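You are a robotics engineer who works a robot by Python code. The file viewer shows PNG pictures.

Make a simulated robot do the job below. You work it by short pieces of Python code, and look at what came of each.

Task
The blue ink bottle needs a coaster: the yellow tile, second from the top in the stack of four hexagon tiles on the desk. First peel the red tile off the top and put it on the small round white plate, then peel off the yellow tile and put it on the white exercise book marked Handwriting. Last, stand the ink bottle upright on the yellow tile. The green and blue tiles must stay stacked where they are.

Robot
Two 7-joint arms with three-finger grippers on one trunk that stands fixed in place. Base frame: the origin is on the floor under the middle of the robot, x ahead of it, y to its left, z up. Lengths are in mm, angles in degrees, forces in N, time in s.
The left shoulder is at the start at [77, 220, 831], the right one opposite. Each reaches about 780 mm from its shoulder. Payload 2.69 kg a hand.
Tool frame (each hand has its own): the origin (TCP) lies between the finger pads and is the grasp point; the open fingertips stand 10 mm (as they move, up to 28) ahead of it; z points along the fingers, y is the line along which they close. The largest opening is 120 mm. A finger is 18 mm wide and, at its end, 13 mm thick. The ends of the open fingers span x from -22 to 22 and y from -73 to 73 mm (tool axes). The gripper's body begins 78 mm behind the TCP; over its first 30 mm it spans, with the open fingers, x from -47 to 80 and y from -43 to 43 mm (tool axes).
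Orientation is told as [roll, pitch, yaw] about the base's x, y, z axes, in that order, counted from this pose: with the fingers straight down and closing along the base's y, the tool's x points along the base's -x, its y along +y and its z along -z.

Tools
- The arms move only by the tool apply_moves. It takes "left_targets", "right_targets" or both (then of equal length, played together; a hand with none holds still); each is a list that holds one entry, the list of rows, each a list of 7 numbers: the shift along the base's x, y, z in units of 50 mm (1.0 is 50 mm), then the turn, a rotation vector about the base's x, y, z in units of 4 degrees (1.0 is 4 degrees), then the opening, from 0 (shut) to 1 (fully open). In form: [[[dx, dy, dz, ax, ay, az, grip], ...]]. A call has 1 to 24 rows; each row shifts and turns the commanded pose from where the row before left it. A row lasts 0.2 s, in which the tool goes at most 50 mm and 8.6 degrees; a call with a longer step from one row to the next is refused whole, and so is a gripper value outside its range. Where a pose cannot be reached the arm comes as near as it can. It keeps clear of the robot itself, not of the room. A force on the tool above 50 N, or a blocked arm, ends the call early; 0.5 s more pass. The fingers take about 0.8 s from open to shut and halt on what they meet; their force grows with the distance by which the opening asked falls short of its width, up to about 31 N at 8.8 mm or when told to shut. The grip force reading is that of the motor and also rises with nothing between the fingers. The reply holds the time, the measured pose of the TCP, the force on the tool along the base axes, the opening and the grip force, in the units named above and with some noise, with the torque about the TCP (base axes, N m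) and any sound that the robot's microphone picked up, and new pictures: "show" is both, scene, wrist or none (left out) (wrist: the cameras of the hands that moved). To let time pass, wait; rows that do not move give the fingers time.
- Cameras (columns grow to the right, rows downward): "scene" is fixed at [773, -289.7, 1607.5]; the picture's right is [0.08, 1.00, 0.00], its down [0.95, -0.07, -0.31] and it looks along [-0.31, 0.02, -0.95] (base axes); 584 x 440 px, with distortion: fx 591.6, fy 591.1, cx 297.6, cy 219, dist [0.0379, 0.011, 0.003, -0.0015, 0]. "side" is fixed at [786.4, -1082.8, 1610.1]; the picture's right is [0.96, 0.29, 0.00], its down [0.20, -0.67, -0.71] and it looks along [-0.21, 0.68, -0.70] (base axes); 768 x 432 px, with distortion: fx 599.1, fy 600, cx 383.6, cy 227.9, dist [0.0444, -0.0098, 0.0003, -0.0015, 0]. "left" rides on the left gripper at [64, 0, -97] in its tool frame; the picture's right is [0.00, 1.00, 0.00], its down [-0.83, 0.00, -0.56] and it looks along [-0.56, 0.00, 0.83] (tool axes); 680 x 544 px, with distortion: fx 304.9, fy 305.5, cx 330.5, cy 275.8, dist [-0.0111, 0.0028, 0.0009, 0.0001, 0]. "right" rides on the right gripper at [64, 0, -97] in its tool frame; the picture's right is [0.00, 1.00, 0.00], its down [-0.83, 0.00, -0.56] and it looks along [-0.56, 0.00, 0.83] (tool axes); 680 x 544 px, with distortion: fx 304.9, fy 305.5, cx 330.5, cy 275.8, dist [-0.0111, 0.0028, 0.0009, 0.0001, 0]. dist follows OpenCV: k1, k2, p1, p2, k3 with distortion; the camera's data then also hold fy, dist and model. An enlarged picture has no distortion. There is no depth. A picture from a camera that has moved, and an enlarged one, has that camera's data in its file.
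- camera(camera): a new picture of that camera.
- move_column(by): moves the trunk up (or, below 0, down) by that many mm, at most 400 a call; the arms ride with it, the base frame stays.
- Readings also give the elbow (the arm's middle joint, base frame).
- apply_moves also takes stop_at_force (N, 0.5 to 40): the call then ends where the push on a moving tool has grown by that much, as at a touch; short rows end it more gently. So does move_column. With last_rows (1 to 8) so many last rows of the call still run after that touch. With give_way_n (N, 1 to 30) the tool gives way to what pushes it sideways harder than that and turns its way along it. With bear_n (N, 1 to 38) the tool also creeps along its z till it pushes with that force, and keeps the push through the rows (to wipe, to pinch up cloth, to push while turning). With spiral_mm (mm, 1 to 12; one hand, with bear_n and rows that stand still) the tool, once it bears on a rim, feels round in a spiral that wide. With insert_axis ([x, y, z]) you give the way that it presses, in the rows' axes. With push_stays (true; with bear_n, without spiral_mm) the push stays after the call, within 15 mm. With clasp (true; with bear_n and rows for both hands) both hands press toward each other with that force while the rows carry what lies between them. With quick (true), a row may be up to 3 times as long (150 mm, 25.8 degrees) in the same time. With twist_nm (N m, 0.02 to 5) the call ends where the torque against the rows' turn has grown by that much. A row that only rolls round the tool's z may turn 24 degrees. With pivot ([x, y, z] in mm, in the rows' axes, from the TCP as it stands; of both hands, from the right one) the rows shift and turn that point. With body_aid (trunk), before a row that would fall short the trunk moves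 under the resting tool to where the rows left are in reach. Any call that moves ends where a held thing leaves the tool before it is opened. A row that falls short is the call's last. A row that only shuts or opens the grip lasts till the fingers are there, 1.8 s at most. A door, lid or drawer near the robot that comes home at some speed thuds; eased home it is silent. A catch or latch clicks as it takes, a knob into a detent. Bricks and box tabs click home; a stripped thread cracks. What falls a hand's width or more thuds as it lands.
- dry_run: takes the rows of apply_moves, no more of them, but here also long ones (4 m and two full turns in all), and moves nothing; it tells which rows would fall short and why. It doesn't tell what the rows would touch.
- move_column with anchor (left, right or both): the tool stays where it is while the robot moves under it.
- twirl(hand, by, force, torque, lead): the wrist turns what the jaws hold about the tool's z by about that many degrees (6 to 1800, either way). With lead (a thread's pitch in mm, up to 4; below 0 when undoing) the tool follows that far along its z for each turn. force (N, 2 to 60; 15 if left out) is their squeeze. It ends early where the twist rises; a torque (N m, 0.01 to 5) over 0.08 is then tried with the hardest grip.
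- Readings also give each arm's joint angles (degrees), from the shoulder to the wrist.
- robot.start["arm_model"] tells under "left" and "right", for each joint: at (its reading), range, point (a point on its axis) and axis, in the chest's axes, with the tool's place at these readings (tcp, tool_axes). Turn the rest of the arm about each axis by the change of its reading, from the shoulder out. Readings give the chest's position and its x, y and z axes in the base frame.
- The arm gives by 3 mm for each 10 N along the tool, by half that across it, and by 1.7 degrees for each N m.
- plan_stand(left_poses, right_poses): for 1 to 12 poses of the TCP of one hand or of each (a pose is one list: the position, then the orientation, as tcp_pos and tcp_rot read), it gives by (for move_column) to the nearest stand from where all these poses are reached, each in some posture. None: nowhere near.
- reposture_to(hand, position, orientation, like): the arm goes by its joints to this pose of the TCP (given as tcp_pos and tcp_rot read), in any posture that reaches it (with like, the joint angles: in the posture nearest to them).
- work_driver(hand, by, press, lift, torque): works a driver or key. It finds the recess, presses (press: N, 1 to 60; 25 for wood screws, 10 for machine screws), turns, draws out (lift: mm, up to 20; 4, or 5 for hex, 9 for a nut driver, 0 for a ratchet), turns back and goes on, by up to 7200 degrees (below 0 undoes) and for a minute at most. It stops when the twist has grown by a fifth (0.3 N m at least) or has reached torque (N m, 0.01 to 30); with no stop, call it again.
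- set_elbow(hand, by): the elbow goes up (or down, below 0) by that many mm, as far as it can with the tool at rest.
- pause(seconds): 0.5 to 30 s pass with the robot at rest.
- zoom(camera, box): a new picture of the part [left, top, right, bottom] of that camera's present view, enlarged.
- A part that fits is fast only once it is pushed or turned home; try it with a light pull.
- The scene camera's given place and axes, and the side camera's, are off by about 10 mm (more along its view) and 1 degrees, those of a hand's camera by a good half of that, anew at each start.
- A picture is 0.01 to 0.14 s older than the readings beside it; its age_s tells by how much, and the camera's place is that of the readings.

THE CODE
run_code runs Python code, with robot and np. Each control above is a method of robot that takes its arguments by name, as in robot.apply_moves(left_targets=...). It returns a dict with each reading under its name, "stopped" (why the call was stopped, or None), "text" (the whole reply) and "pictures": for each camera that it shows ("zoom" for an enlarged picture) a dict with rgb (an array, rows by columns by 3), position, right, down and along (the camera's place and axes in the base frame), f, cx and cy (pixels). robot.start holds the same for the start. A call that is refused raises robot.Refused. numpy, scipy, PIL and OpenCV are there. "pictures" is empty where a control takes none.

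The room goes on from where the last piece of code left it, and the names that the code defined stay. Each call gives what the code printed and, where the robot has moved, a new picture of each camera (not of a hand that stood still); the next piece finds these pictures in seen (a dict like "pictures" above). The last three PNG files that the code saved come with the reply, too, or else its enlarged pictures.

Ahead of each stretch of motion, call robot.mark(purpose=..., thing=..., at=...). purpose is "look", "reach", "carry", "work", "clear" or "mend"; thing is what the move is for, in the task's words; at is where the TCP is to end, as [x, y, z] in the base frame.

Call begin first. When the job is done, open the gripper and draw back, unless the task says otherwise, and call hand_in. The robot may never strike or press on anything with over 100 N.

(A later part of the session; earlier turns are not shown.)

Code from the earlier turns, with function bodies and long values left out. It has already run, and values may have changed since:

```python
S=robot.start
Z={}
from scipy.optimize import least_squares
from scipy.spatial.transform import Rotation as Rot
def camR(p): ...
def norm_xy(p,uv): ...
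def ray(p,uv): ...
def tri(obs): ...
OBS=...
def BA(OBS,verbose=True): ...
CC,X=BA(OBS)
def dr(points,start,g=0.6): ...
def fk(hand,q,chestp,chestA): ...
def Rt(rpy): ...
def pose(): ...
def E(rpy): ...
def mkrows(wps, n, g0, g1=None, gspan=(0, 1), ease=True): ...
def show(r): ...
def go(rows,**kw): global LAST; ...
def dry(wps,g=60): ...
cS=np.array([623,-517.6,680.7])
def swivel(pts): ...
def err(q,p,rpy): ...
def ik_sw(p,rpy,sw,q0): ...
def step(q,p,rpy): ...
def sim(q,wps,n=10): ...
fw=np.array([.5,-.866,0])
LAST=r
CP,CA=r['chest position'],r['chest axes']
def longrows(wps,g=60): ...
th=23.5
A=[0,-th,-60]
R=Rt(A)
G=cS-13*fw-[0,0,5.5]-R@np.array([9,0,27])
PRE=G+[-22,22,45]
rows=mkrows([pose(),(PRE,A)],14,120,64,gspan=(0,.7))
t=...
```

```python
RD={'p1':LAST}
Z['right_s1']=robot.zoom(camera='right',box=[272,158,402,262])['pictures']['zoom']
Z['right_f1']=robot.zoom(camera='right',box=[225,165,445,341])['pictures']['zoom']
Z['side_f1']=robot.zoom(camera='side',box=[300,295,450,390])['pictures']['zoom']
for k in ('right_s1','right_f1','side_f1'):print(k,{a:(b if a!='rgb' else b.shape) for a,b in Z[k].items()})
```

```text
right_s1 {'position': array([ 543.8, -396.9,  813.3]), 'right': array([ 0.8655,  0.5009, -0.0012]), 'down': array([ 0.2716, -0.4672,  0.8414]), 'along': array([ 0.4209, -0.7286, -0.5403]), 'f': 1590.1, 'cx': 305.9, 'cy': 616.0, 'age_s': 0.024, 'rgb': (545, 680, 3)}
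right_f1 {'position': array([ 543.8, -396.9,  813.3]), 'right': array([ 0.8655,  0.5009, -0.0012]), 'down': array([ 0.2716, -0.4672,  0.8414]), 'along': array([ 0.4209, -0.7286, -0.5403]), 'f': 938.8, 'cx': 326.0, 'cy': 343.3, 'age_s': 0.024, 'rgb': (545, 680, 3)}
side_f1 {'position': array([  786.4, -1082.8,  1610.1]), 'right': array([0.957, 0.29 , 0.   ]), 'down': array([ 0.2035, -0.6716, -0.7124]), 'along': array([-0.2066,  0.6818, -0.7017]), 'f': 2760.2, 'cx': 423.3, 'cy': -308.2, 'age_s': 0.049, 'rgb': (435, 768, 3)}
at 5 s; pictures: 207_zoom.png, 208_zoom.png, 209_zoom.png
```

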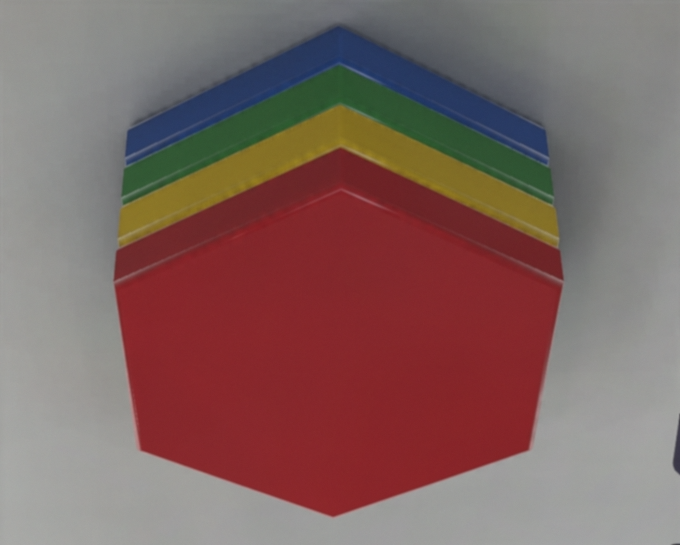

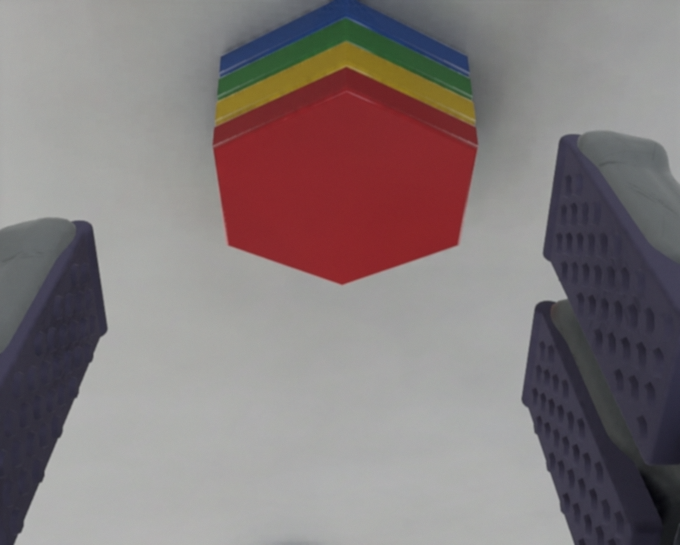

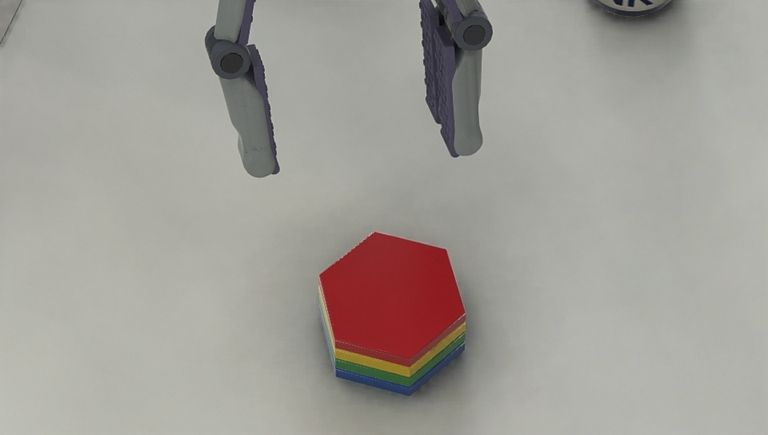

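```python
RD['p0']=S
Z['side_f1z']=robot.zoom(camera='side',box=[330,295,410,345])['pictures']['zoom']
# hexagon observations: (pic, vertex azimuth, level, uv); level 0 = top
az={'V0':180,'V1':120,'V2':60,'V3':0,'V4':-60,'V5':-120}
HEX=[(n,az[k],0,uv) for k in az for n,uv in OBS[k]]
HEX+=[('right_stack',-120,4,(203,158)),('right_stack',180,4,(341,93)),('right_stack',120,4,(494,158)),('side_stack',-120,4,(294,308)),('side_stack',-60,4,(411,338)),('side_stack',0,4,(497,265))]
HEX+=[('right_s1',120,0,(341,191)),('right_s1',180,0,(114,286)),('right_s1',60,0,(563,287)),('right_s1',-120,0,(138,451)),('right_s1',0,0,(531,451)),('right_s1',-60,0,(333,518)),
      ('right_s1',120,4,(340,25)),('right_s1',180,4,(127,129)),('right_s1',60,4,(546,128)),('right_s1',120,1,(341,147)),('right_s1',120,2,(341,104)),('right_s1',120,3,(341,64))]
# finger observations: (pic, reading, side, xname, uv)
FIN=[('right_f1','p1',-1,'t+',(91,221)),('right_f1','p1',-1,'t-',(108,333)),('right_f1','p1',1,'o+',(560,135)),('right_f1','p1',1,'i+',(543,258)),('right_f1','p1',1,'i-',(536,302)),('right_f1','p1',1,'o-',(521,404)),
('right_f0a','p0',-1,'t+',(420,83)),('right_f0a','p0',-1,'t-',(464,214)),('right_f0b','p0',1,'o+',(252,38)),('right_f0b','p0',1,'i+',(219,149)),('right_f0b','p0',1,'i-',(205,189)),('right_f0b','p0',1,'o-',(178,277)),
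('side_f1','p1',-1,'t-',(281,174)),('side_f1','p1',1,'o-',(451,158))]
FREE={k:v for k,v in OBS.items() if not k.startswith('V')}
cams=['scene','side','right','left']
def BA2(verbose=True):
    names=list(FREE);X0=np.array([X[k] if k in X else tri([(Z[n],uv) for n,uv in FREE[k]])[0] for k in names])
    rds=sorted({f[1] for f in FIN});nr=len(rds)
    def prep(n,uv): return (cams.index(n.split('_')[0]),camR(Z[n]),np.array(Z[n]['position']),norm_xy(Z[n],uv),Z[n]['f'])
    dF=[(i,prep(n,uv)) for i,k in enumerate(names) for n,uv in FREE[k]]
    dH=[(a,l,prep(n,uv)) for n,a,l,uv in HEX];dG=[(rd,sd,xn,prep(n,uv)) for n,rd,sd,xn,uv in FIN]
    sp=np.array([[6,6,10],[6,6,10],[3.5,3.5,5],[3.5,3.5,5]]);sr=np.radians([.7,.7,.4,.4])
    TT={k:(np.array(RD[k]['right_tcp_pos']),Rt(RD[k]['right_tcp_rot']),RD[k]['right_opening']) for k in rds}
    def f(x):
        C=x[:24].reshape(4,6);h=x[24:30];g=x[30:34];zt=x[34:34+nr];XX=x[34+nr:].reshape(-1,3);r=[]
        Rs=[Rot.from_rotvec(c[3:]).as_matrix() for c in C]
        def res(P,d,mm=.25):
            c,R,o,xy,ff=d;q=Rs[c]@(R@(P-o)-C[c,:3]);return list((q[:2]/q[2]-xy)/np.hypot(1.5/ff,mm/q[2]))
        for a,l,d in dH:
            an=np.radians(a+h[4]);r+=res(h[:3]+[h[3]*np.cos(an),h[3]*np.sin(an),-l*h[5]],d)
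        for rd,sd,xn,d in dG:
            p,T,op=TT[rd];xx={'t':g[0],'o':g[1],'i':g[2]}[xn[0]]*(1 if xn[1]=='+' else -1)
            r+=res(p+T@np.array([xx,sd*(op/2+g[3]),zt[rds.index(rd)]]),d,.15)
        for i,d in dF:r+=res(XX[i],d,.8)
        return np.r_[r,(C[:,:3]/sp).ravel(),(C[:,3:]/sr[:,None]).ravel(),(g-[9,22,4,0])/[1,1,1,1.5],(zt[0]-10)/1.]
    s=least_squares(f,np.r_[np.zeros(24),cS,29.6,0,6.7,9,22,4,0,[10]+[26]*(nr-1),X0.ravel()],x_scale='jac')
    x=s.x;cov=np.linalg.inv(s.jac.T@s.jac);sd=np.sqrt(np.diag(cov));C=x[:24].reshape(4,6)
    print('cost',s.cost,len(s.fun))
    for c,n in zip(C,cams):print(n,c[:3].round(1),np.degrees(c[3:]).round(2))
    print('hex',x[24:30].round(2),sd[24:30].round(2));print('fing',x[30:34+nr].round(2),sd[30:34+nr].round(2),rds)
    XX=dict(zip(names,x[34+nr:].reshape(-1,3)))
    for k in XX:print(k,XX[k].round(1))
    if verbose:print(s.fun[:2*len(dH)].round(1));print(s.fun[2*len(dH):2*len(dH)+2*len(dG)].round(1))
    return dict(zip(cams,C)),x[24:30],x[30:34],dict(zip(rds,x[34:34+nr])),XX
CC,H,FG,ZT,X2=BA2()
```

```text
cost 36.90812773458681 197
scene [ 1.6  6.3 10. ] [-0.48  0.31  0.63]
side [-1.5  3.6  2. ] [ 0.79 -1.   -0.35]
right [ 0.4 -7.1  1.1] [-0.31  0.06 -0.11]
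left [-1.1  0.3  1. ] [-0.04  0.3  -0.07]
hex [ 6.1935e+02 -5.1963e+02  6.7601e+02  2.9670e+01 -1.5000e-01  6.7400e+00] [0.28 0.51 0.99 0.12 0.16 0.06]
fing [ 9.28 22.09  3.72 -0.16  9.38 26.22] [0.14 0.17 0.15 0.21 0.91 0.96] ['p0', 'p1']
cap [ 670.1 -320.1  709.5]
plate [ 530.1 -318.9  655.1]
b0 [ 487.  -170.6  666.8]
b1 [503.7   8.8 664.9]
b2 [752.6 -14.  666.8]
b3 [ 736.2 -194.   666.9]
lamp [ 737.2 -193.4 1002.6]
pen_green [586.5   5.8 809.5]
pen_pink [556.4  83.7 810.5]
pen_or [555.4  40.4 810.9]
pen_or2 [640.9  61.3 811.2]
[ 0.1  0.2 -1.8 -0.3  0.3 -1.2 -0.2  0.1 -0.2  0.1  0.1 -0.3  0.  -0.4
  1.1 -0.2  0.2  1.1  0.2 -0.   0.3  0.3  0.1  0.4 -0.2  0.1 -0.6 -0.1
 -0.3  0.4 -0.1  0.3  0.   0.6 -0.1 -0.4  1.4 -0.5 -0.2 -0.2  0.2 -0.
  0.3 -0.1 -0.5 -0.  -0.4 -0.2  0.3 -1.3  0.3  0.4  0.2  0.3 -0.3 -0.
  0.5  0.2  0.   0.5 -0.3  0.6  0.8 -0.  -0.6  0.6  0.1 -0.8 -0.2 -0.1
 -0.5  0.1]
[ 2.3  0.2  2.1  0.1  1.4 -0.1  1.   0.   1.2  0.5  1.5 -0.7 -1.8  0.2
 -2.4  0.4 -0.7 -0.4 -1.9 -0.2 -1.2 -0.2 -1.7 -0.1  0.5  0.1 -0.  -0.1]
at 5 s; pictures: 210_zoom.png
```

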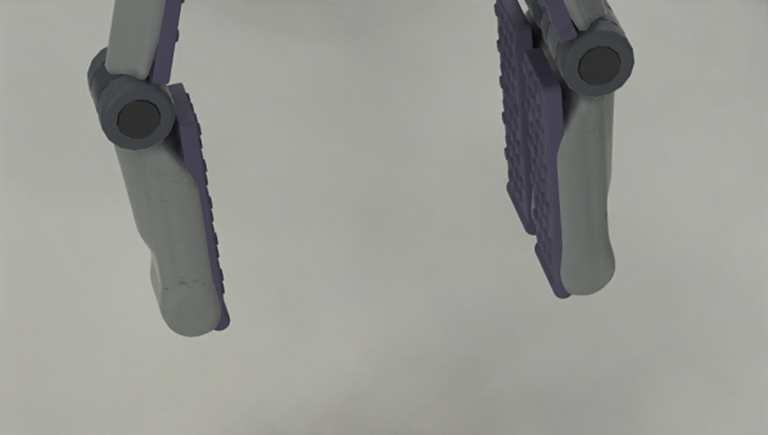

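```python
CP,CA=LAST['chest position'],LAST['chest axes']
def grasp_pose(H,level,depth=5.2,s=-11.5,zt=27.1,th=23.5):
    A=[0,-th,-60+H[4]];R=Rt(A);f_=np.array([np.cos(np.radians(A[2])),np.sin(np.radians(A[2])),0])
    return H[:3]+s*f_-[0,0,depth+level*H[5]]-R@np.array([9.2,0,zt]),A
G,A=grasp_pose(H,0);print(G,A,swivel(fk('right',LAST['right_joint angles'],CP,CA)[0]))
d1=mkrows([pose(),(G+[-2,3,14],A),(G,A)],6,64)
for py in (-40,-30,-20,0):
    c1=mkrows([(G,A),(G+[0,0,18],A)],3,48)+mkrows([(G+[0,0,18],A),([570,-410,725],[0,-22,(py-60)/2]),([520,-315,700],[0,-20,py]),([520,-315,682],[0,-20,py])],12,48)
    print(py,robot.dry_run(right_targets=[d1+c1])['text'])
```

```text
[ 612.4464376  -507.60413855  699.33485025] [0, -23.5, np.float64(-60.15078642431433)] -83.7881108853804
-40 every row is in reach
-30 every row is in reach
-20 every row is in reach
Traceback (most recent call last):
  File "code20", line 8, in <module>
    c1=mkrows([(G,A),(G+[0,0,18],A)],3,48)+mkrows([(G+[0,0,18],A),([570,-410,725],[0,-22,(py-60)/2]),([520,-315,700],[0,-20,py]),([520,-315,682],[0,-20,py])],12,48)
                                           ~~~~~~^^^^^^^^^^^^^^^^^^^^^^^^^^^^^^^^^^^^^^^^^^^^^^^^^^^^^^^^^^^^^^^^^^^^^^^^^^^^^^^^^^^^^^^^^^^^^^^^^^^^^^^^^^^^^^^^^^^
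  File "code9", line 20, in mkrows
    assert np.linalg.norm(dp)<=50 and np.linalg.norm(rv)<=8.6,(i,dp,rv)
           ^^^^^^^^^^^^^^^^^^^^^^^^^^^^^^^^^^^^^^^^^^^^^^^^^^
AssertionError: (6, array([-14.89190211,  29.16108587,  -2.04267669]), array([0.23386212, 0.53577382, 9.17703426]))
at 5 s; pictures: scene, side
```

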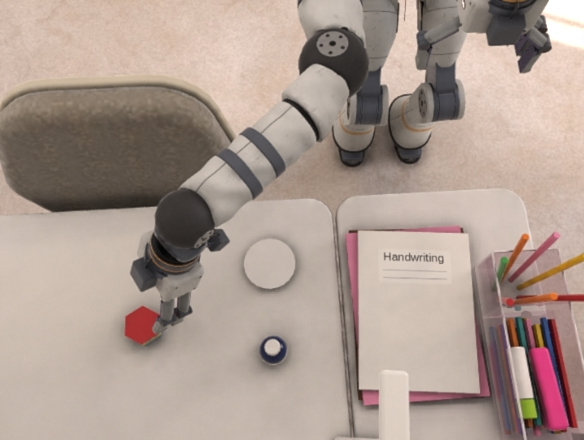

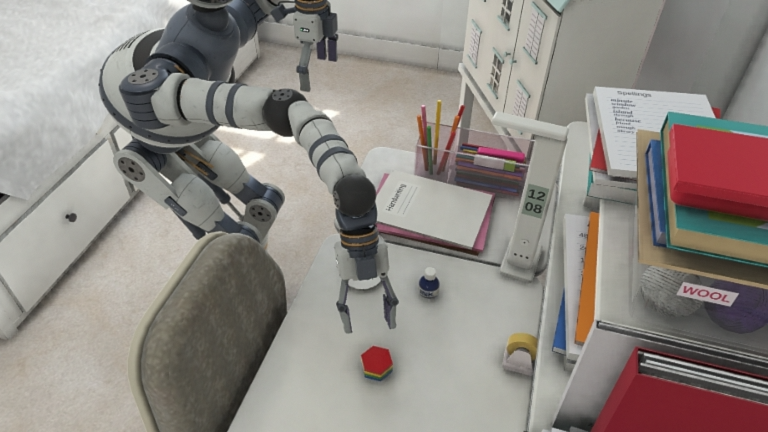

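```python
robot.mark(purpose='reach',thing='red tile',at=[float(x) for x in G])
r=robot.set_elbow(hand='right',by=110);LAST=r;show(r)
CP,CA=LAST['chest position'],LAST['chest axes']
print(swivel(fk('right',LAST['right_joint angles'],CP,CA)[0]))
d1=mkrows([pose(),(G+[-2,3,14],A),(G,A)],6,64)
for py in (-45,-30,-20):
    c1=mkrows([(G,A),(G+[0,0,18],A)],3,48)+mkrows([(G+[0,0,18],A),([570,-410,725],[0,-22,(py-60)/2]),([520,-315,700],[0,-20,py]),([520,-315,682],[0,-20,py])],12,48)
    print(py,robot.dry_run(right_targets=[d1+c1])['text'])
c1=mkrows([(G,A),(G+[0,0,18],A)],2,48)+mkrows([(G+[0,0,18],A),([570,-315,750],[0,-22,-25]),([580,-100,720],[0,-20,5]),([580,-100,695],[0,-20,5])],16,48)
print('book',robot.dry_run(right_targets=[d1+c1])['text'])
```

```text
stopped None
t 7.3
right_tcp_pos [591.8, -479.6, 748.9]
right_tcp_rot [0.0, -23.3, -59.9]
right_contact_force [-0.2, -0.1, 1.0]
right_ft_torque [-0.01, -0.01, 0.02]
right_opening 63.8
right_finger_force 0.0
right_joint angles [150.7, 14.7, -16.9, 55.2, -10.2, -46.3, 46.1]
right_elbow [316.6, -301.3, 1041.1]
chest position [42.1, -0.3, 936.9]
-7.43694518329072
-45 every row is in reach
-30 every row is in reach
-20 every row is in reach
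Traceback (most recent call last):
  File "code21", line 9, in <module>
    c1=mkrows([(G,A),(G+[0,0,18],A)],2,48)+mkrows([(G+[0,0,18],A),([570,-315,750],[0,-22,-25]),([580,-100,720],[0,-20,5]),([580,-100,695],[0,-20,5])],16,48)
                                           ~~~~~~^^^^^^^^^^^^^^^^^^^^^^^^^^^^^^^^^^^^^^^^^^^^^^^^^^^^^^^^^^^^^^^^^^^^^^^^^^^^^^^^^^^^^^^^^^^^^^^^^^^^^^^^^^^
  File "code9", line 20, in mkrows
    assert np.linalg.norm(dp)<=50 and np.linalg.norm(rv)<=8.6,(i,dp,rv)
           ^^^^^^^^^^^^^^^^^^^^^^^^^^^^^^^^^^^^^^^^^^^^^^^^^^
AssertionError: (9, array([ 2.45023858, 50.70486675, -3.56184547]), array([0.09057144, 0.46489878, 7.03714683]))
at 7 s; pictures: scene, side
```

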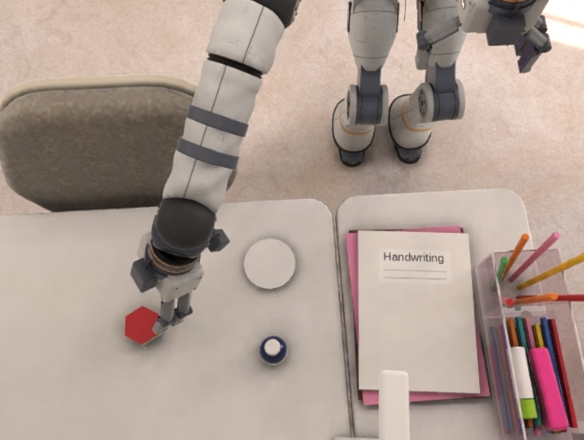

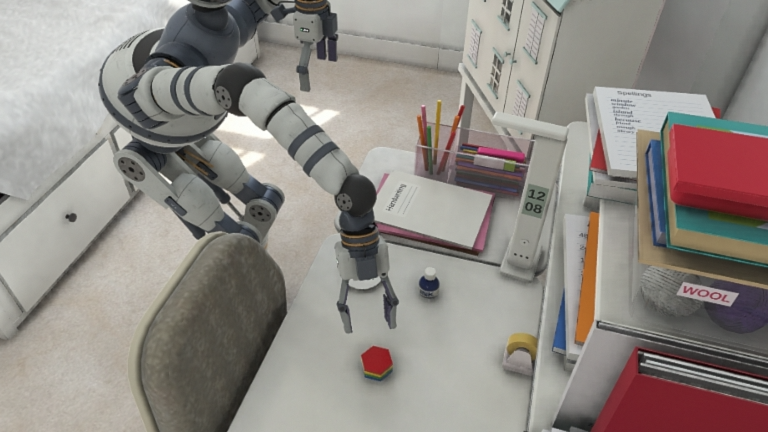

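```python
robot.mark(purpose='reach',thing='red tile',at=[float(x) for x in G])
r=go(mkrows([pose(),(G+[-1.5,2.6,15],A),(G,A)],7,64,60,gspan=(0,.1)),show='none');RD['p2']=r
print(G,A)
Z['right_f2']=robot.zoom(camera='right',box=[235,165,435,325])['pictures']['zoom']
Z['side_f2']=robot.zoom(camera='side',box=[332,328,422,388])['pictures']['zoom']
```

```text
stopped None
t 9.0
right_tcp_pos [613.8, -510.8, 700.1]
right_tcp_rot [-0.2, -23.8, -60.1]
right_contact_force [0.8, 0.2, -0.7]
right_ft_torque [-0.04, -0.01, 0.01]
right_opening 59.8
right_finger_force 0.1
right_joint angles [135.0, 19.5, -13.8, 34.1, -8.1, -51.3, 43.4]
right_elbow [331.1, -323.2, 965.6]
chest position [42.1, -0.2, 936.9]
right joints allow a turn about the tool's z of [140.0, -230.0]
[ 612.4464376  -507.60413855  699.33485025] [0, -23.5, np.float64(-60.15078642431433)]
at 9 s; pictures: scene, right, side, 221_zoom.png, 222_zoom.png
```

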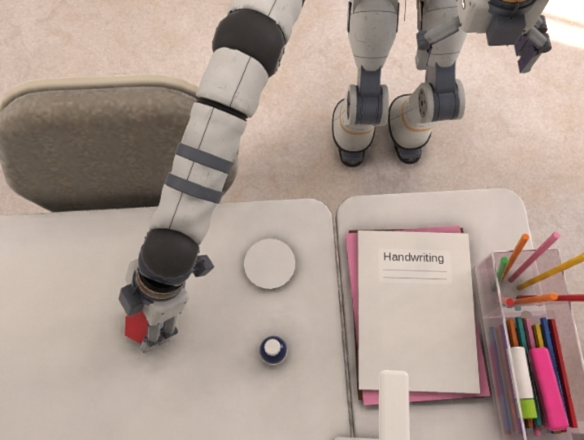

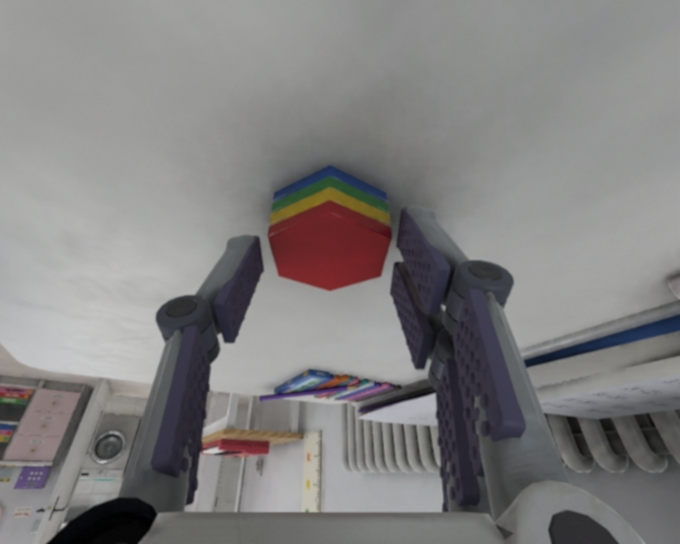

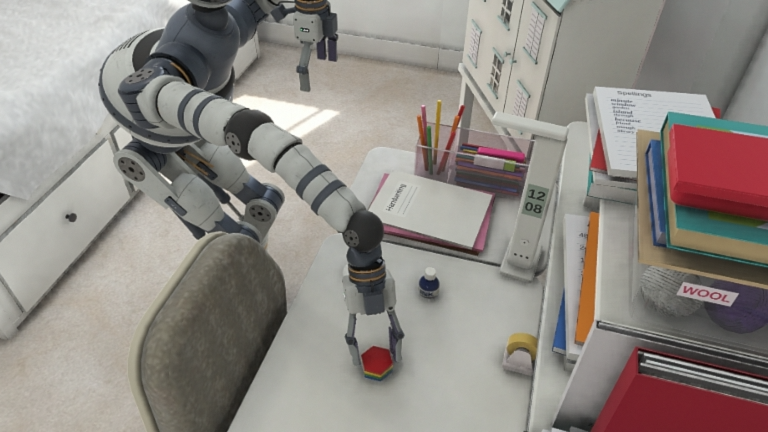

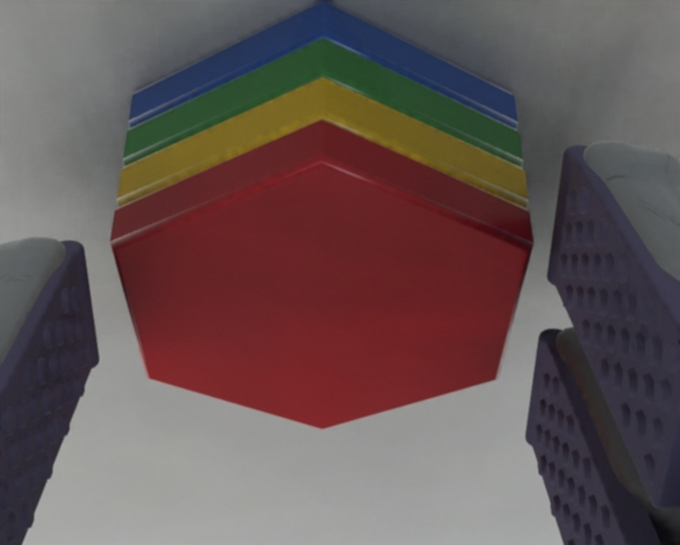

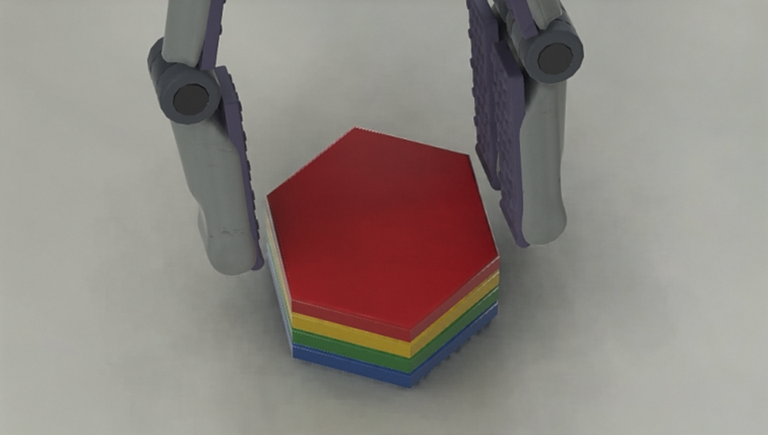

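```python
HEX+=[('right_f2',120,0,(323,163)),('right_f2',180,0,(111,247)),('right_f2',60,0,(533,247)),('right_f2',-120,0,(148,378)),('right_f2',0,0,(497,379)),('right_f2',-60,0,(323,429)),
 ('right_f2',120,1,(323,119)),('right_f2',120,2,(324,77)),('right_f2',120,3,(324,37)),('right_f2',180,4,(133,95)),('right_f2',60,4,(514,94)),('right_f2',180,1,(115,208)),('right_f2',60,1,(529,208)),
 ('side_f2',180,0,(267,198)),('side_f2',120,0,(355,127)),('side_f2',60,0,(469,154)),('side_f2',0,0,(499,256)),('side_f2',-60,0,(411,330)),('side_f2',-120,0,(293,301))]
FIN+=[('right_f2','p2',-1,'t+',(82,240)),('right_f2','p2',-1,'t-',(100,364)),('right_f2','p2',1,'o+',(565,145)),('right_f2','p2',1,'i+',(547,281)),('right_f2','p2',1,'i-',(541,329)),('right_f2','p2',1,'o-',(526,442)),
('side_f2','p2',-1,'t-',(265,269)),('side_f2','p2',1,'o-',(517,248)),('side_f2','p2',1,'i+',(493,190))]
CC,H,FG,ZT,X2=BA2()
def rel(r,H,zt,level=0):
    p=np.array(r['right_tcp_pos']);T=Rt(r['right_tcp_rot']);a=np.radians(-60+H[4]);f_=np.array([np.cos(a),np.sin(a),0]);l_=np.array([-np.sin(a),np.cos(a),0])
    for nm,x,sd in (('thumb',9.2,-1),('A4',3.8,1),('A22',22,1),('B4',-3.8,1)):
        P=p+T@np.array([x,sd*r['right_opening']/2,zt])-H[:3];print(nm,'s %.1f lat %.1f depth %.1f'%(P@f_,P@l_,-P[2]-level*H[5]))
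rel(RD['p2'],H,ZT['p2'])
def cor(p,c):
    C=CC[c];R=camR(p);q=dict(p);R2=Rot.from_rotvec(C[3:]).as_matrix()@R;q['position']=np.array(p['position'])+R.T@C[:3];q['right'],q['down'],q['along']=R2;return q
a=np.radians(-60+H[4]);f_=np.array([np.cos(a),np.sin(a),0]);l_=np.array([-np.sin(a),np.cos(a),0])
for nm,u1,u2 in (('t-',(100,364),(265,269)),('o-',(526,442),(517,248)),('i+',(547,281),(493,190)),('v180',(111,247),(267,198)),('v60',(533,247),(469,154)),('v-120',(148,378),(293,301)),('v0',(497,379),(499,256))):
    P,e=tri([(cor(Z['right_f2'],'right'),u1),(cor(Z['side_f2'],'side'),u2)]);P=P-H[:3];print(nm,'s %.1f lat %.1f depth %.1f'%(P@f_,P@l_,-P[2]),e)
```

```text
cost 141.9989021232352 253
scene [3.1 7.  1.4] [-0.46  0.3   0.45]
side [ -2.3  -3.9 -15.4] [ 1.11 -1.1  -0.47]
right [ 0.4 -6.6 -0.4] [-0.41  0.11 -0.32]
left [ 1.3  1.2 -1.7] [-0.03  0.18 -0.17]
hex [ 6.2069e+02 -5.2139e+02  6.7413e+02  3.0190e+01 -3.0000e-01  6.8800e+00] [0.21 0.36 0.82 0.09 0.13 0.05]
fing [ 9.47 22.55  3.79  0.61  9.08 26.52 29.38] [0.12 0.13 0.12 0.13 0.83 0.88 0.89] ['p0', 'p1', 'p2']
cap [ 672.8 -319.9  708.2]
plate [ 531.2 -318.4  653.4]
b0 [ 488.2 -168.5  665.5]
b1 [505.8  12.7 663.3]
b2 [757.3 -10.8 665.2]
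b3 [ 740.2 -192.7  665.2]
lamp [ 741.1 -192.3 1007.5]
pen_green [589.3   9.3 809.9]
pen_pink [559.2  88.2 810.8]
pen_or [558.1  44.4 811.3]
pen_or2 [644.5  65.3 811.6]
[ 0.1 -0.3 -2.3 -1.   0.4 -1.5  0.2 -0.3  0.  -0.4  0.2 -0.8  0.5 -0.2
  1.5  0.   0.3  0.6  0.3  0.5  0.1  0.9  0.3  0.2 -0.5  0.3 -1.5  0.3
 -0.1  0.3 -0.4  0.1 -1.   0.4  0.1 -0.5  0.5 -1.2 -0.6 -1.4  0.5 -1.
  0.4 -0.4 -0.4 -0.3 -0.3 -0.7  1.4 -0.6  1.8  1.1  0.8  0.6  1.2  0.4
  1.2  0.2  1.1  0.7  0.5  1.5  2.1  0.8 -0.3  1.2  1.1 -0.1  0.8  0.7
  0.4  1.  -0.8 -1.5 -0.  -0.4 -0.9 -0.1 -1.1 -0.2 -0.3 -0.3 -0.9 -0.1
 -0.7 -1.1 -1.1 -0.5 -1.1  0.2  0.1 -0.7 -2.   0.1  0.8 -1.4 -1.7 -1.
 -0.2 -0.6 -0.4 -0.5 -0.3  0.4 -0.3 -0.1 -0.1  0.1  0.1 -0.7]
[ 1.4 -0.7  1.6 -0.4  3.3 -2.5  2.9 -1.7  3.2 -1.   3.6 -1.6 -1.7  0.3
 -1.9  1.2  0.6 -2.5 -0.7 -1.5  0.1 -1.3 -0.4 -0.5 -0.8 -2.1 -0.6 -2.7
  0.5  3.8  0.1  2.2 -3.4  3.3 -3.   1.9 -3.2  2.1 -2.7 -0.4  0.8  2.4
  0.7  2.1 -0.2  2. ]
thumb s -9.1 lat -30.7 depth 4.5
A4 s -4.3 lat 29.1 depth 2.5
A22 s -20.9 lat 29.0 depth 9.9
B4 s 2.7 lat 29.1 depth -0.5
t- s 6.9 lat -31.2 depth -3.0 [0.1, 0.1]
o- s 19.0 lat 30.0 depth -8.6 [0.3, 0.3]
i+ s -5.2 lat 30.1 depth 2.5 [0.1, 0.1]
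v180 s -14.8 lat -26.2 depth 0.1 [0.0, 0.0]
v60 s -15.2 lat 26.3 depth -0.1 [0.0, 0.0]
v-120 s 15.4 lat -26.0 depth 0.2 [0.2, 0.2]
v0 s 15.2 lat 26.3 depth -0.1 [0.0, 0.0]
at 9 s; pictures: none, as the robot has not moved
```

```python
robot.mark(purpose='reach',thing='red tile',at=[float(x) for x in pose()[0]])
r=go([[0,0,0,0,0,0,g/120] for g in (55,51.5,47.5,47.5)],show='none');RD['p3']=r
Z['right_f3']=robot.zoom(camera='right',box=[235,165,435,325])['pictures']['zoom']
Z['side_f3']=robot.zoom(camera='side',box=[332,328,422,388])['pictures']['zoom']
```

```text
stopped None
t 10.1
right_tcp_pos [613.4, -509.8, 699.9]
right_tcp_rot [-0.2, -23.8, -60.1]
right_contact_force [0.3, -0.4, 0.2]
right_ft_torque [0.0, 0.0, -0.03]
right_opening 51.9
right_finger_force 13.2
right_joint angles [134.6, 19.6, -13.7, 33.2, -8.0, -51.7, 43.4]
right_elbow [328.0, -324.3, 966.0]
chest position [42.1, -0.2, 936.9]
left_mean force [0.14, -0.09, 0.03]
right_mean force [0.12, 0.09, 0.4]
right joints allow a turn about the tool's z of [140.0, -230.0]
at 10 s; pictures: scene, right, side, 225_zoom.png, 226_zoom.png
```

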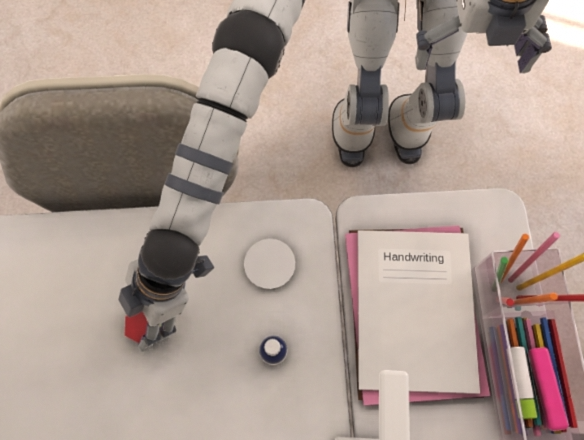

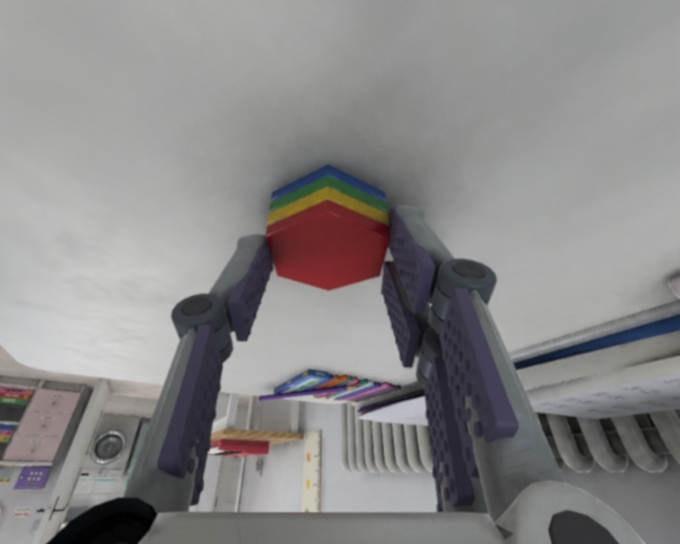

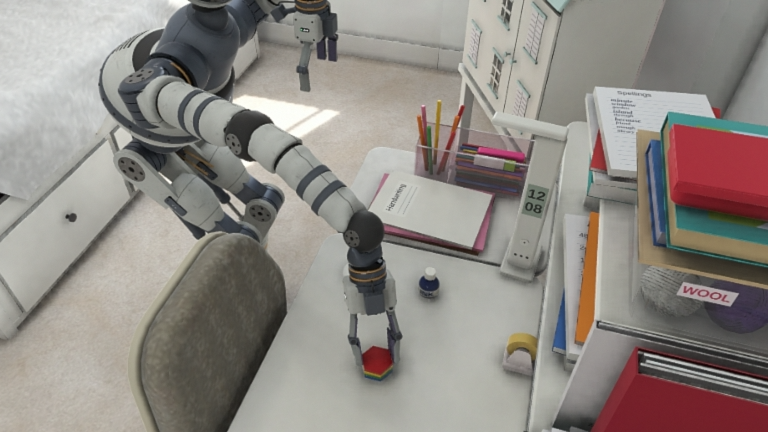

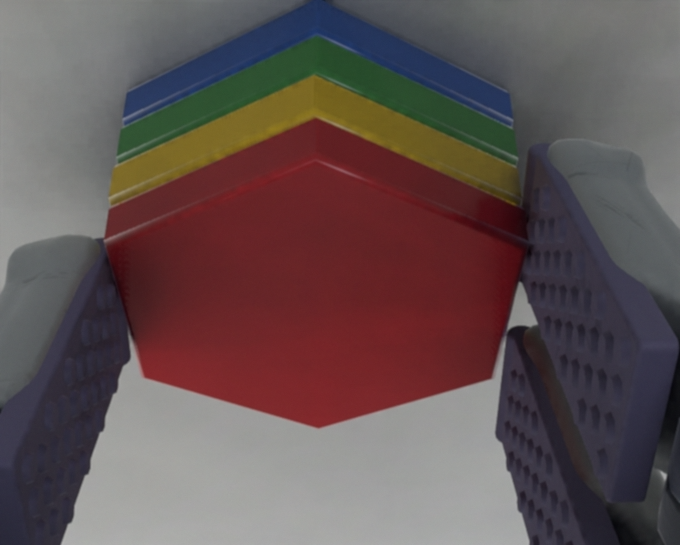

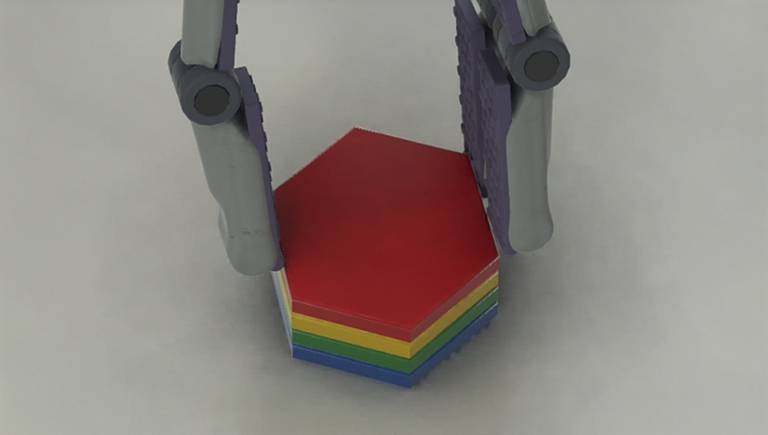

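```python
robot.mark(purpose='carry',thing='red tile',at=[520,-315,680])
r=go([[0,0,dz/50,0,0,0,47.5/120] for dz in (2,3,5,6,6)],show='none');RD['p4']=r
Z['right_f4']=robot.zoom(camera='right',box=[210,125,460,325])['pictures']['zoom']
Z['side_f4']=robot.zoom(camera='side',box=[332,328,422,388])['pictures']['zoom']
```

```text
stopped None
t 11.5
right_tcp_pos [613.0, -510.5, 721.5]
right_tcp_rot [-0.2, -23.8, -60.1]
right_contact_force [-0.3, -0.3, -0.4]
right_ft_torque [-0.02, 0.01, -0.03]
right_opening 51.9
right_finger_force 13.3
right_joint angles [137.8, 19.3, -14.3, 34.6, -8.3, -53.2, 42.8]
right_elbow [329.1, -321.0, 981.2]
chest position [42.0, -0.2, 936.9]
right joints allow a turn about the tool's z of [140.0, -230.0]
at 12 s; pictures: scene, right, side, 229_zoom.png, 230_zoom.png
```

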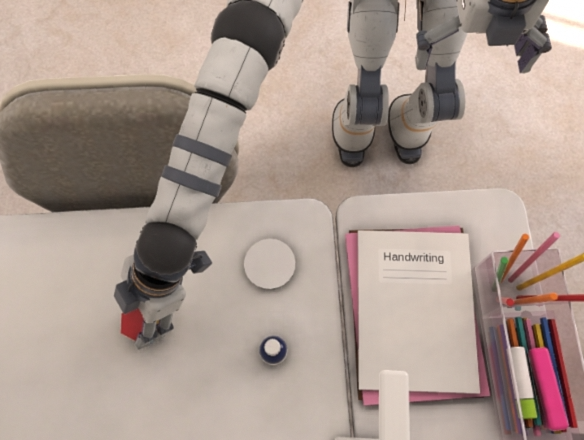

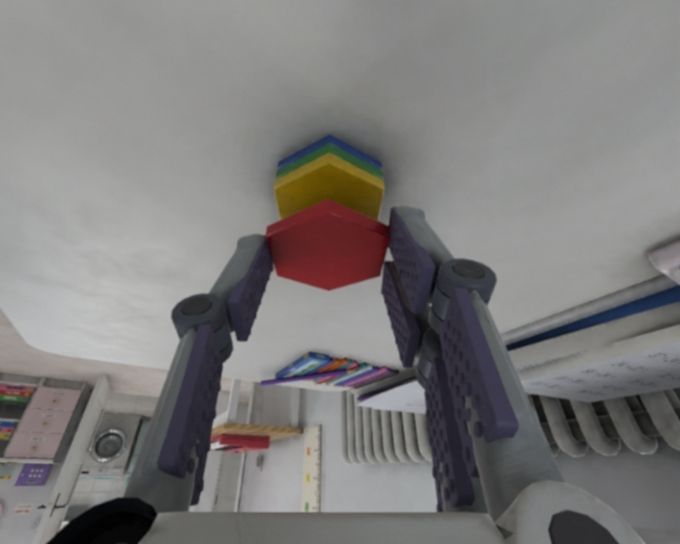

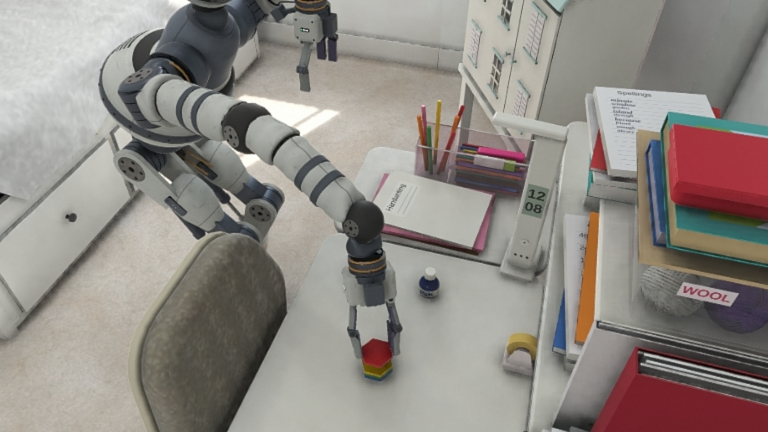

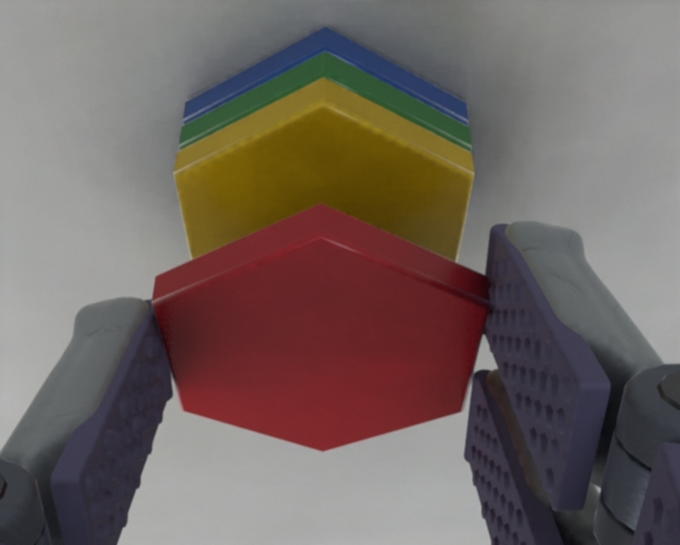

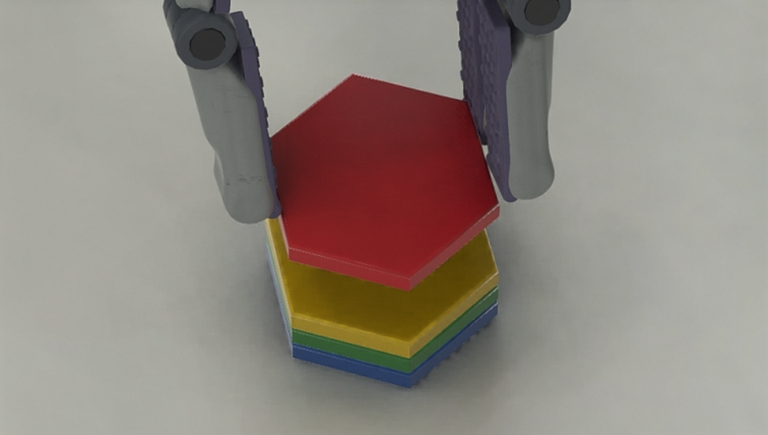

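```python
Hc=np.array([620.2,-520.7,675.0])
T3=Rt(RD['p3']['right_tcp_rot']);tile_tool=T3.T@(Hc-[0,0,6.8]-np.array(RD['p3']['right_tcp_pos']));print(tile_tool)
plate=np.array([530.6,-318.7,654.3])
AP=[0,-18.8,-45];PL=plate+[0,0,3.2]-Rt(AP)@tile_tool;print(PL)
rows=mkrows([pose(),([566,-408,722],[0,-21,-52]),(PL+[0,0,16],AP)],12,47.5)
print(robot.dry_run(right_targets=[rows+longrows([(PL+[0,0,16],AP),(PL,AP)],47.5)])['text'])
robot.mark(purpose='carry',thing='red tile',at=[float(x) for x in PL])
r=go(rows,show='none');RD['p5']=r
Z['right_f5']=robot.zoom(camera='right',box=[210,115,460,315])['pictures']['zoom']
Z['side_f5']=robot.zoom(camera='side',box=[318,238,408,298])['pictures']['zoom']
```

```text
[ 1.04531827  0.58070767 34.18347683]
[ 523.09949222 -312.02073688  690.19663327]
every row is in reach
stopped None
t 14.3
right_tcp_pos [521.7, -310.8, 705.6]
right_tcp_rot [0.0, -18.6, -45.1]
right_contact_force [0.2, -0.4, 0.6]
right_ft_torque [-0.03, 0.0, -0.07]
right_opening 51.9
right_finger_force 13.5
right_joint angles [164.4, -2.2, -10.1, 96.8, -8.1, -23.6, 47.7]
right_elbow [292.4, -212.3, 1109.4]
chest position [42.1, -0.2, 936.9]
right joints allow a turn about the tool's z of [140.0, -260.0]
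at 14 s; pictures: scene, right, side, 234_zoom.png, 235_zoom.png
```

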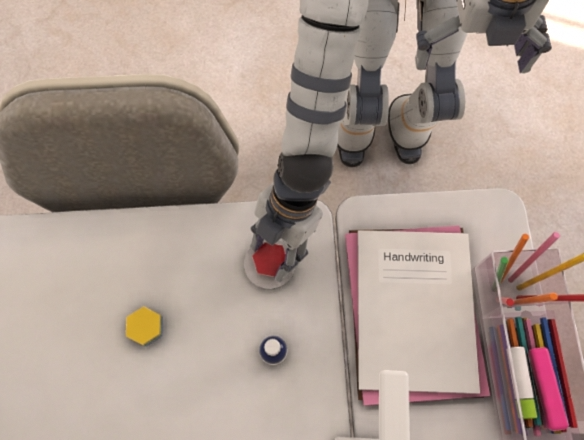

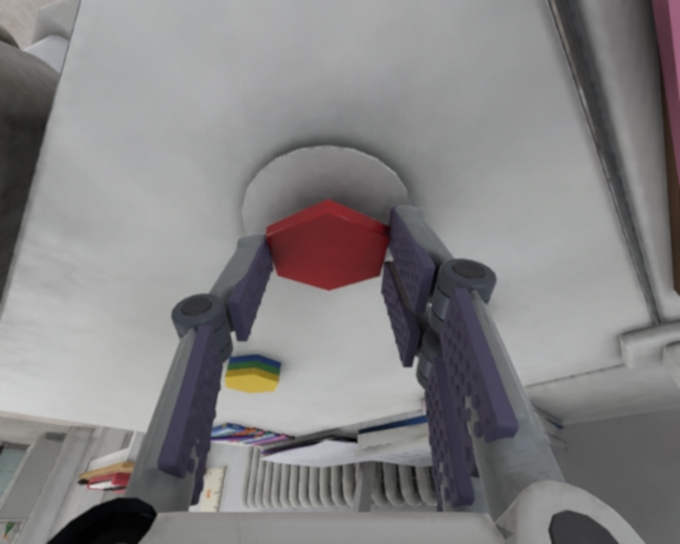

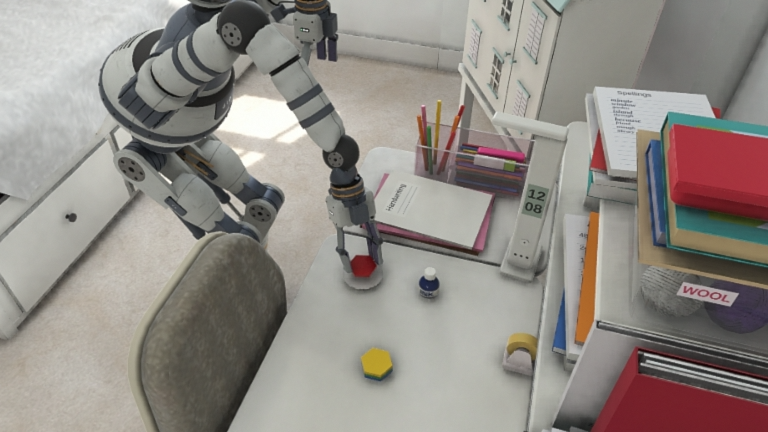

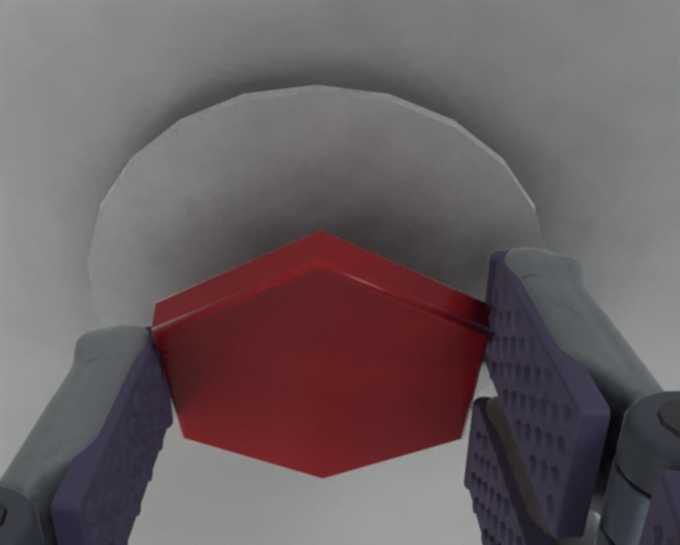

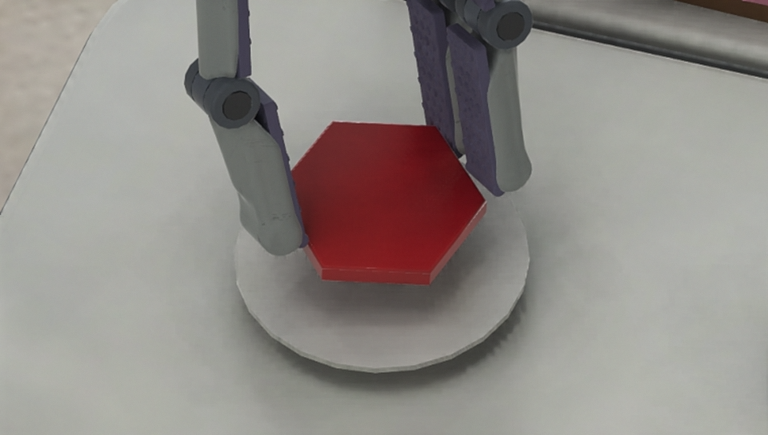

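```python
def onz(p,uv,z):
    o,d=ray(p,uv);return o+d*(z-o[2])/d[2]
h5=cor(Z['right_f5'],'right');s5=cor(Z['side_f5'],'side');sp_=cor(Z['side_plate'],'side')
pp=[(h5,u) for u in [(317,91),(245,99),(390,99),(180,123),(455,124),(130,162),(503,161),(100,207),(534,207),(89,262)]]+[(sp_,u) for u in [(235,213),(529,216),(387,101),(375,324)]]*2
s=least_squares(lambda x:[np.linalg.norm(onz(p,u,x[2])[:2]-x[:2])-x[3] for p,u in pp],[530,-318,654,42]);print(s.x.round(1),s.fun.round(1));pl=s.x
VV=[]
for u1,u2 in (((323,267),(333,122)),((492,335),(434,126)),((462,438),(486,202)),((323,478),(431,273)),((184,438),(321,268))):
    P,e=tri([(h5,u1),(s5,u2)]);VV.append(P);print(P.round(1),e)
tc=(VV[0]+VV[3]+VV[1]+VV[4])/4;print(tc,'bottom centre over plate',tc[2]-6.8-pl[2], 'xy off',pl[:2]-tc[:2])
```

```text
[ 530.4 -320.3  656.9   42.5] [ 0.1  0.5 -0.   1.  -0.3  1.1 -0.6  1.1 -1.1  0.9 -1.3  1.2 -0.3 -0.8
 -1.3  1.2 -0.3 -0.8]
[ 509.2 -297.8  682.8] [1.1, 1.1]
[ 537.7 -289.9  681.4] [0.8, 0.8]
[ 559.1 -311.3  678.2] [1.3, 1.3]
[ 551.1 -339.9  677. ] [1.4, 1.4]
[ 521.6 -347.4  678.7] [0.7, 0.7]
[ 529.91916703 -318.76259091  679.99556243] bottom centre over plate 16.320237687350073 xy off [ 0.44367379 -1.51394166]
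at 14 s; pictures: none, as the robot has not moved
```

```python
tv=[(180,(323,267),(333,122)),(120,(492,335),(434,126)),(60,(462,438),(486,202)),(0,(323,478),(431,273)),(-60,(184,438),(321,268)),(-120,(152,333),None)]
def proj(p,P):
    q=camR(p)@(np.array(P)-p['position']);return np.array([p['cx']+p['f']*q[0]/q[2],p['cy']+p['f']*q[1]/q[2]])
def sh(p,d):
    q=dict(p);q['position']=p['position']+d[0]*p['right']+d[1]*p['down'];return q
def f(x):
    r=[];Rm=E(x[3:6]).as_matrix()
    for a,u1,u2 in tv:
        P=x[:3]+Rm@[30.1*np.cos(np.radians(a)),30.1*np.sin(np.radians(a)),0];r+=list((proj(h5,P)-u1)/1.5)
        if u2:r+=list((proj(sh(s5,x[6:8]),P)-u2)/1.5)
    for p,u in pp:
        p=p if p is h5 else sh(p,x[6:8]);r.append((np.linalg.norm(onz(p,u,x[10])[:2]-x[8:10])-x[11])/.4)
    return r
s=least_squares(f,[530,-318,680,0,5,-45,0,0,530,-318,654,42]);print(s.x.round(1),s.cost);print('gap',s.x[2]-6.8-s.x[10],'off',s.x[8:10]-s.x[:2])
```

```text
[ 528.9 -319.4  679.8   -0.     5.9  -45.3   -2.3    0.7  529.4 -320.9
  656.3   42.3] 9.32170682728557
gap 16.675244929928567 off [ 0.45636645 -1.51008013]
at 14 s; pictures: none, as the robot has not moved
```

```python
robot.mark(purpose='carry',thing='red tile',at=[float(x) for x in pose()[0]+[.5,-1.2,-14.5]])
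r=go([[dx/50,dy/50,dz/50,0,0,0,47.5/120] for dx,dy,dz in ((.3,-.7,-4.5),(.2,-.5,-4.5),(0,0,-3),(0,0,-1.5),(0,0,-1))],show='none',stop_at_force=3);RD['p6']=r
Z['right_f6']=robot.zoom(camera='right',box=[210,115,460,315])['pictures']['zoom']
Z['side_f6']=robot.zoom(camera='side',box=[318,238,408,298])['pictures']['zoom']
```

```text
stopped stopped in row 5 (right hand): the force on the tool changed by as much as was asked; the commanded pose now lies on the row's line, as far along as the tool got
t 16.2
right_tcp_pos [522.4, -311.9, 692.9]
right_tcp_rot [0.0, -18.6, -45.1]
right_contact_force [-0.1, -0.3, -0.4]
right_ft_torque [0.04, -0.01, 0.0]
right_opening 51.9
right_finger_force 13.7
right_joint angles [162.4, -2.1, -10.3, 96.2, -7.9, -22.0, 47.9]
right_elbow [292.7, -213.4, 1100.0]
chest position [42.0, -0.2, 936.8]
right joints allow a turn about the tool's z of [130.0, -260.0]
stopped in row 5 (right hand) the force on the tool changed by as much as was asked; the commanded pose now lies on the row's line, as far along as the tool got
at 16 s; pictures: scene, right, side, 238_zoom.png, 239_zoom.png
```

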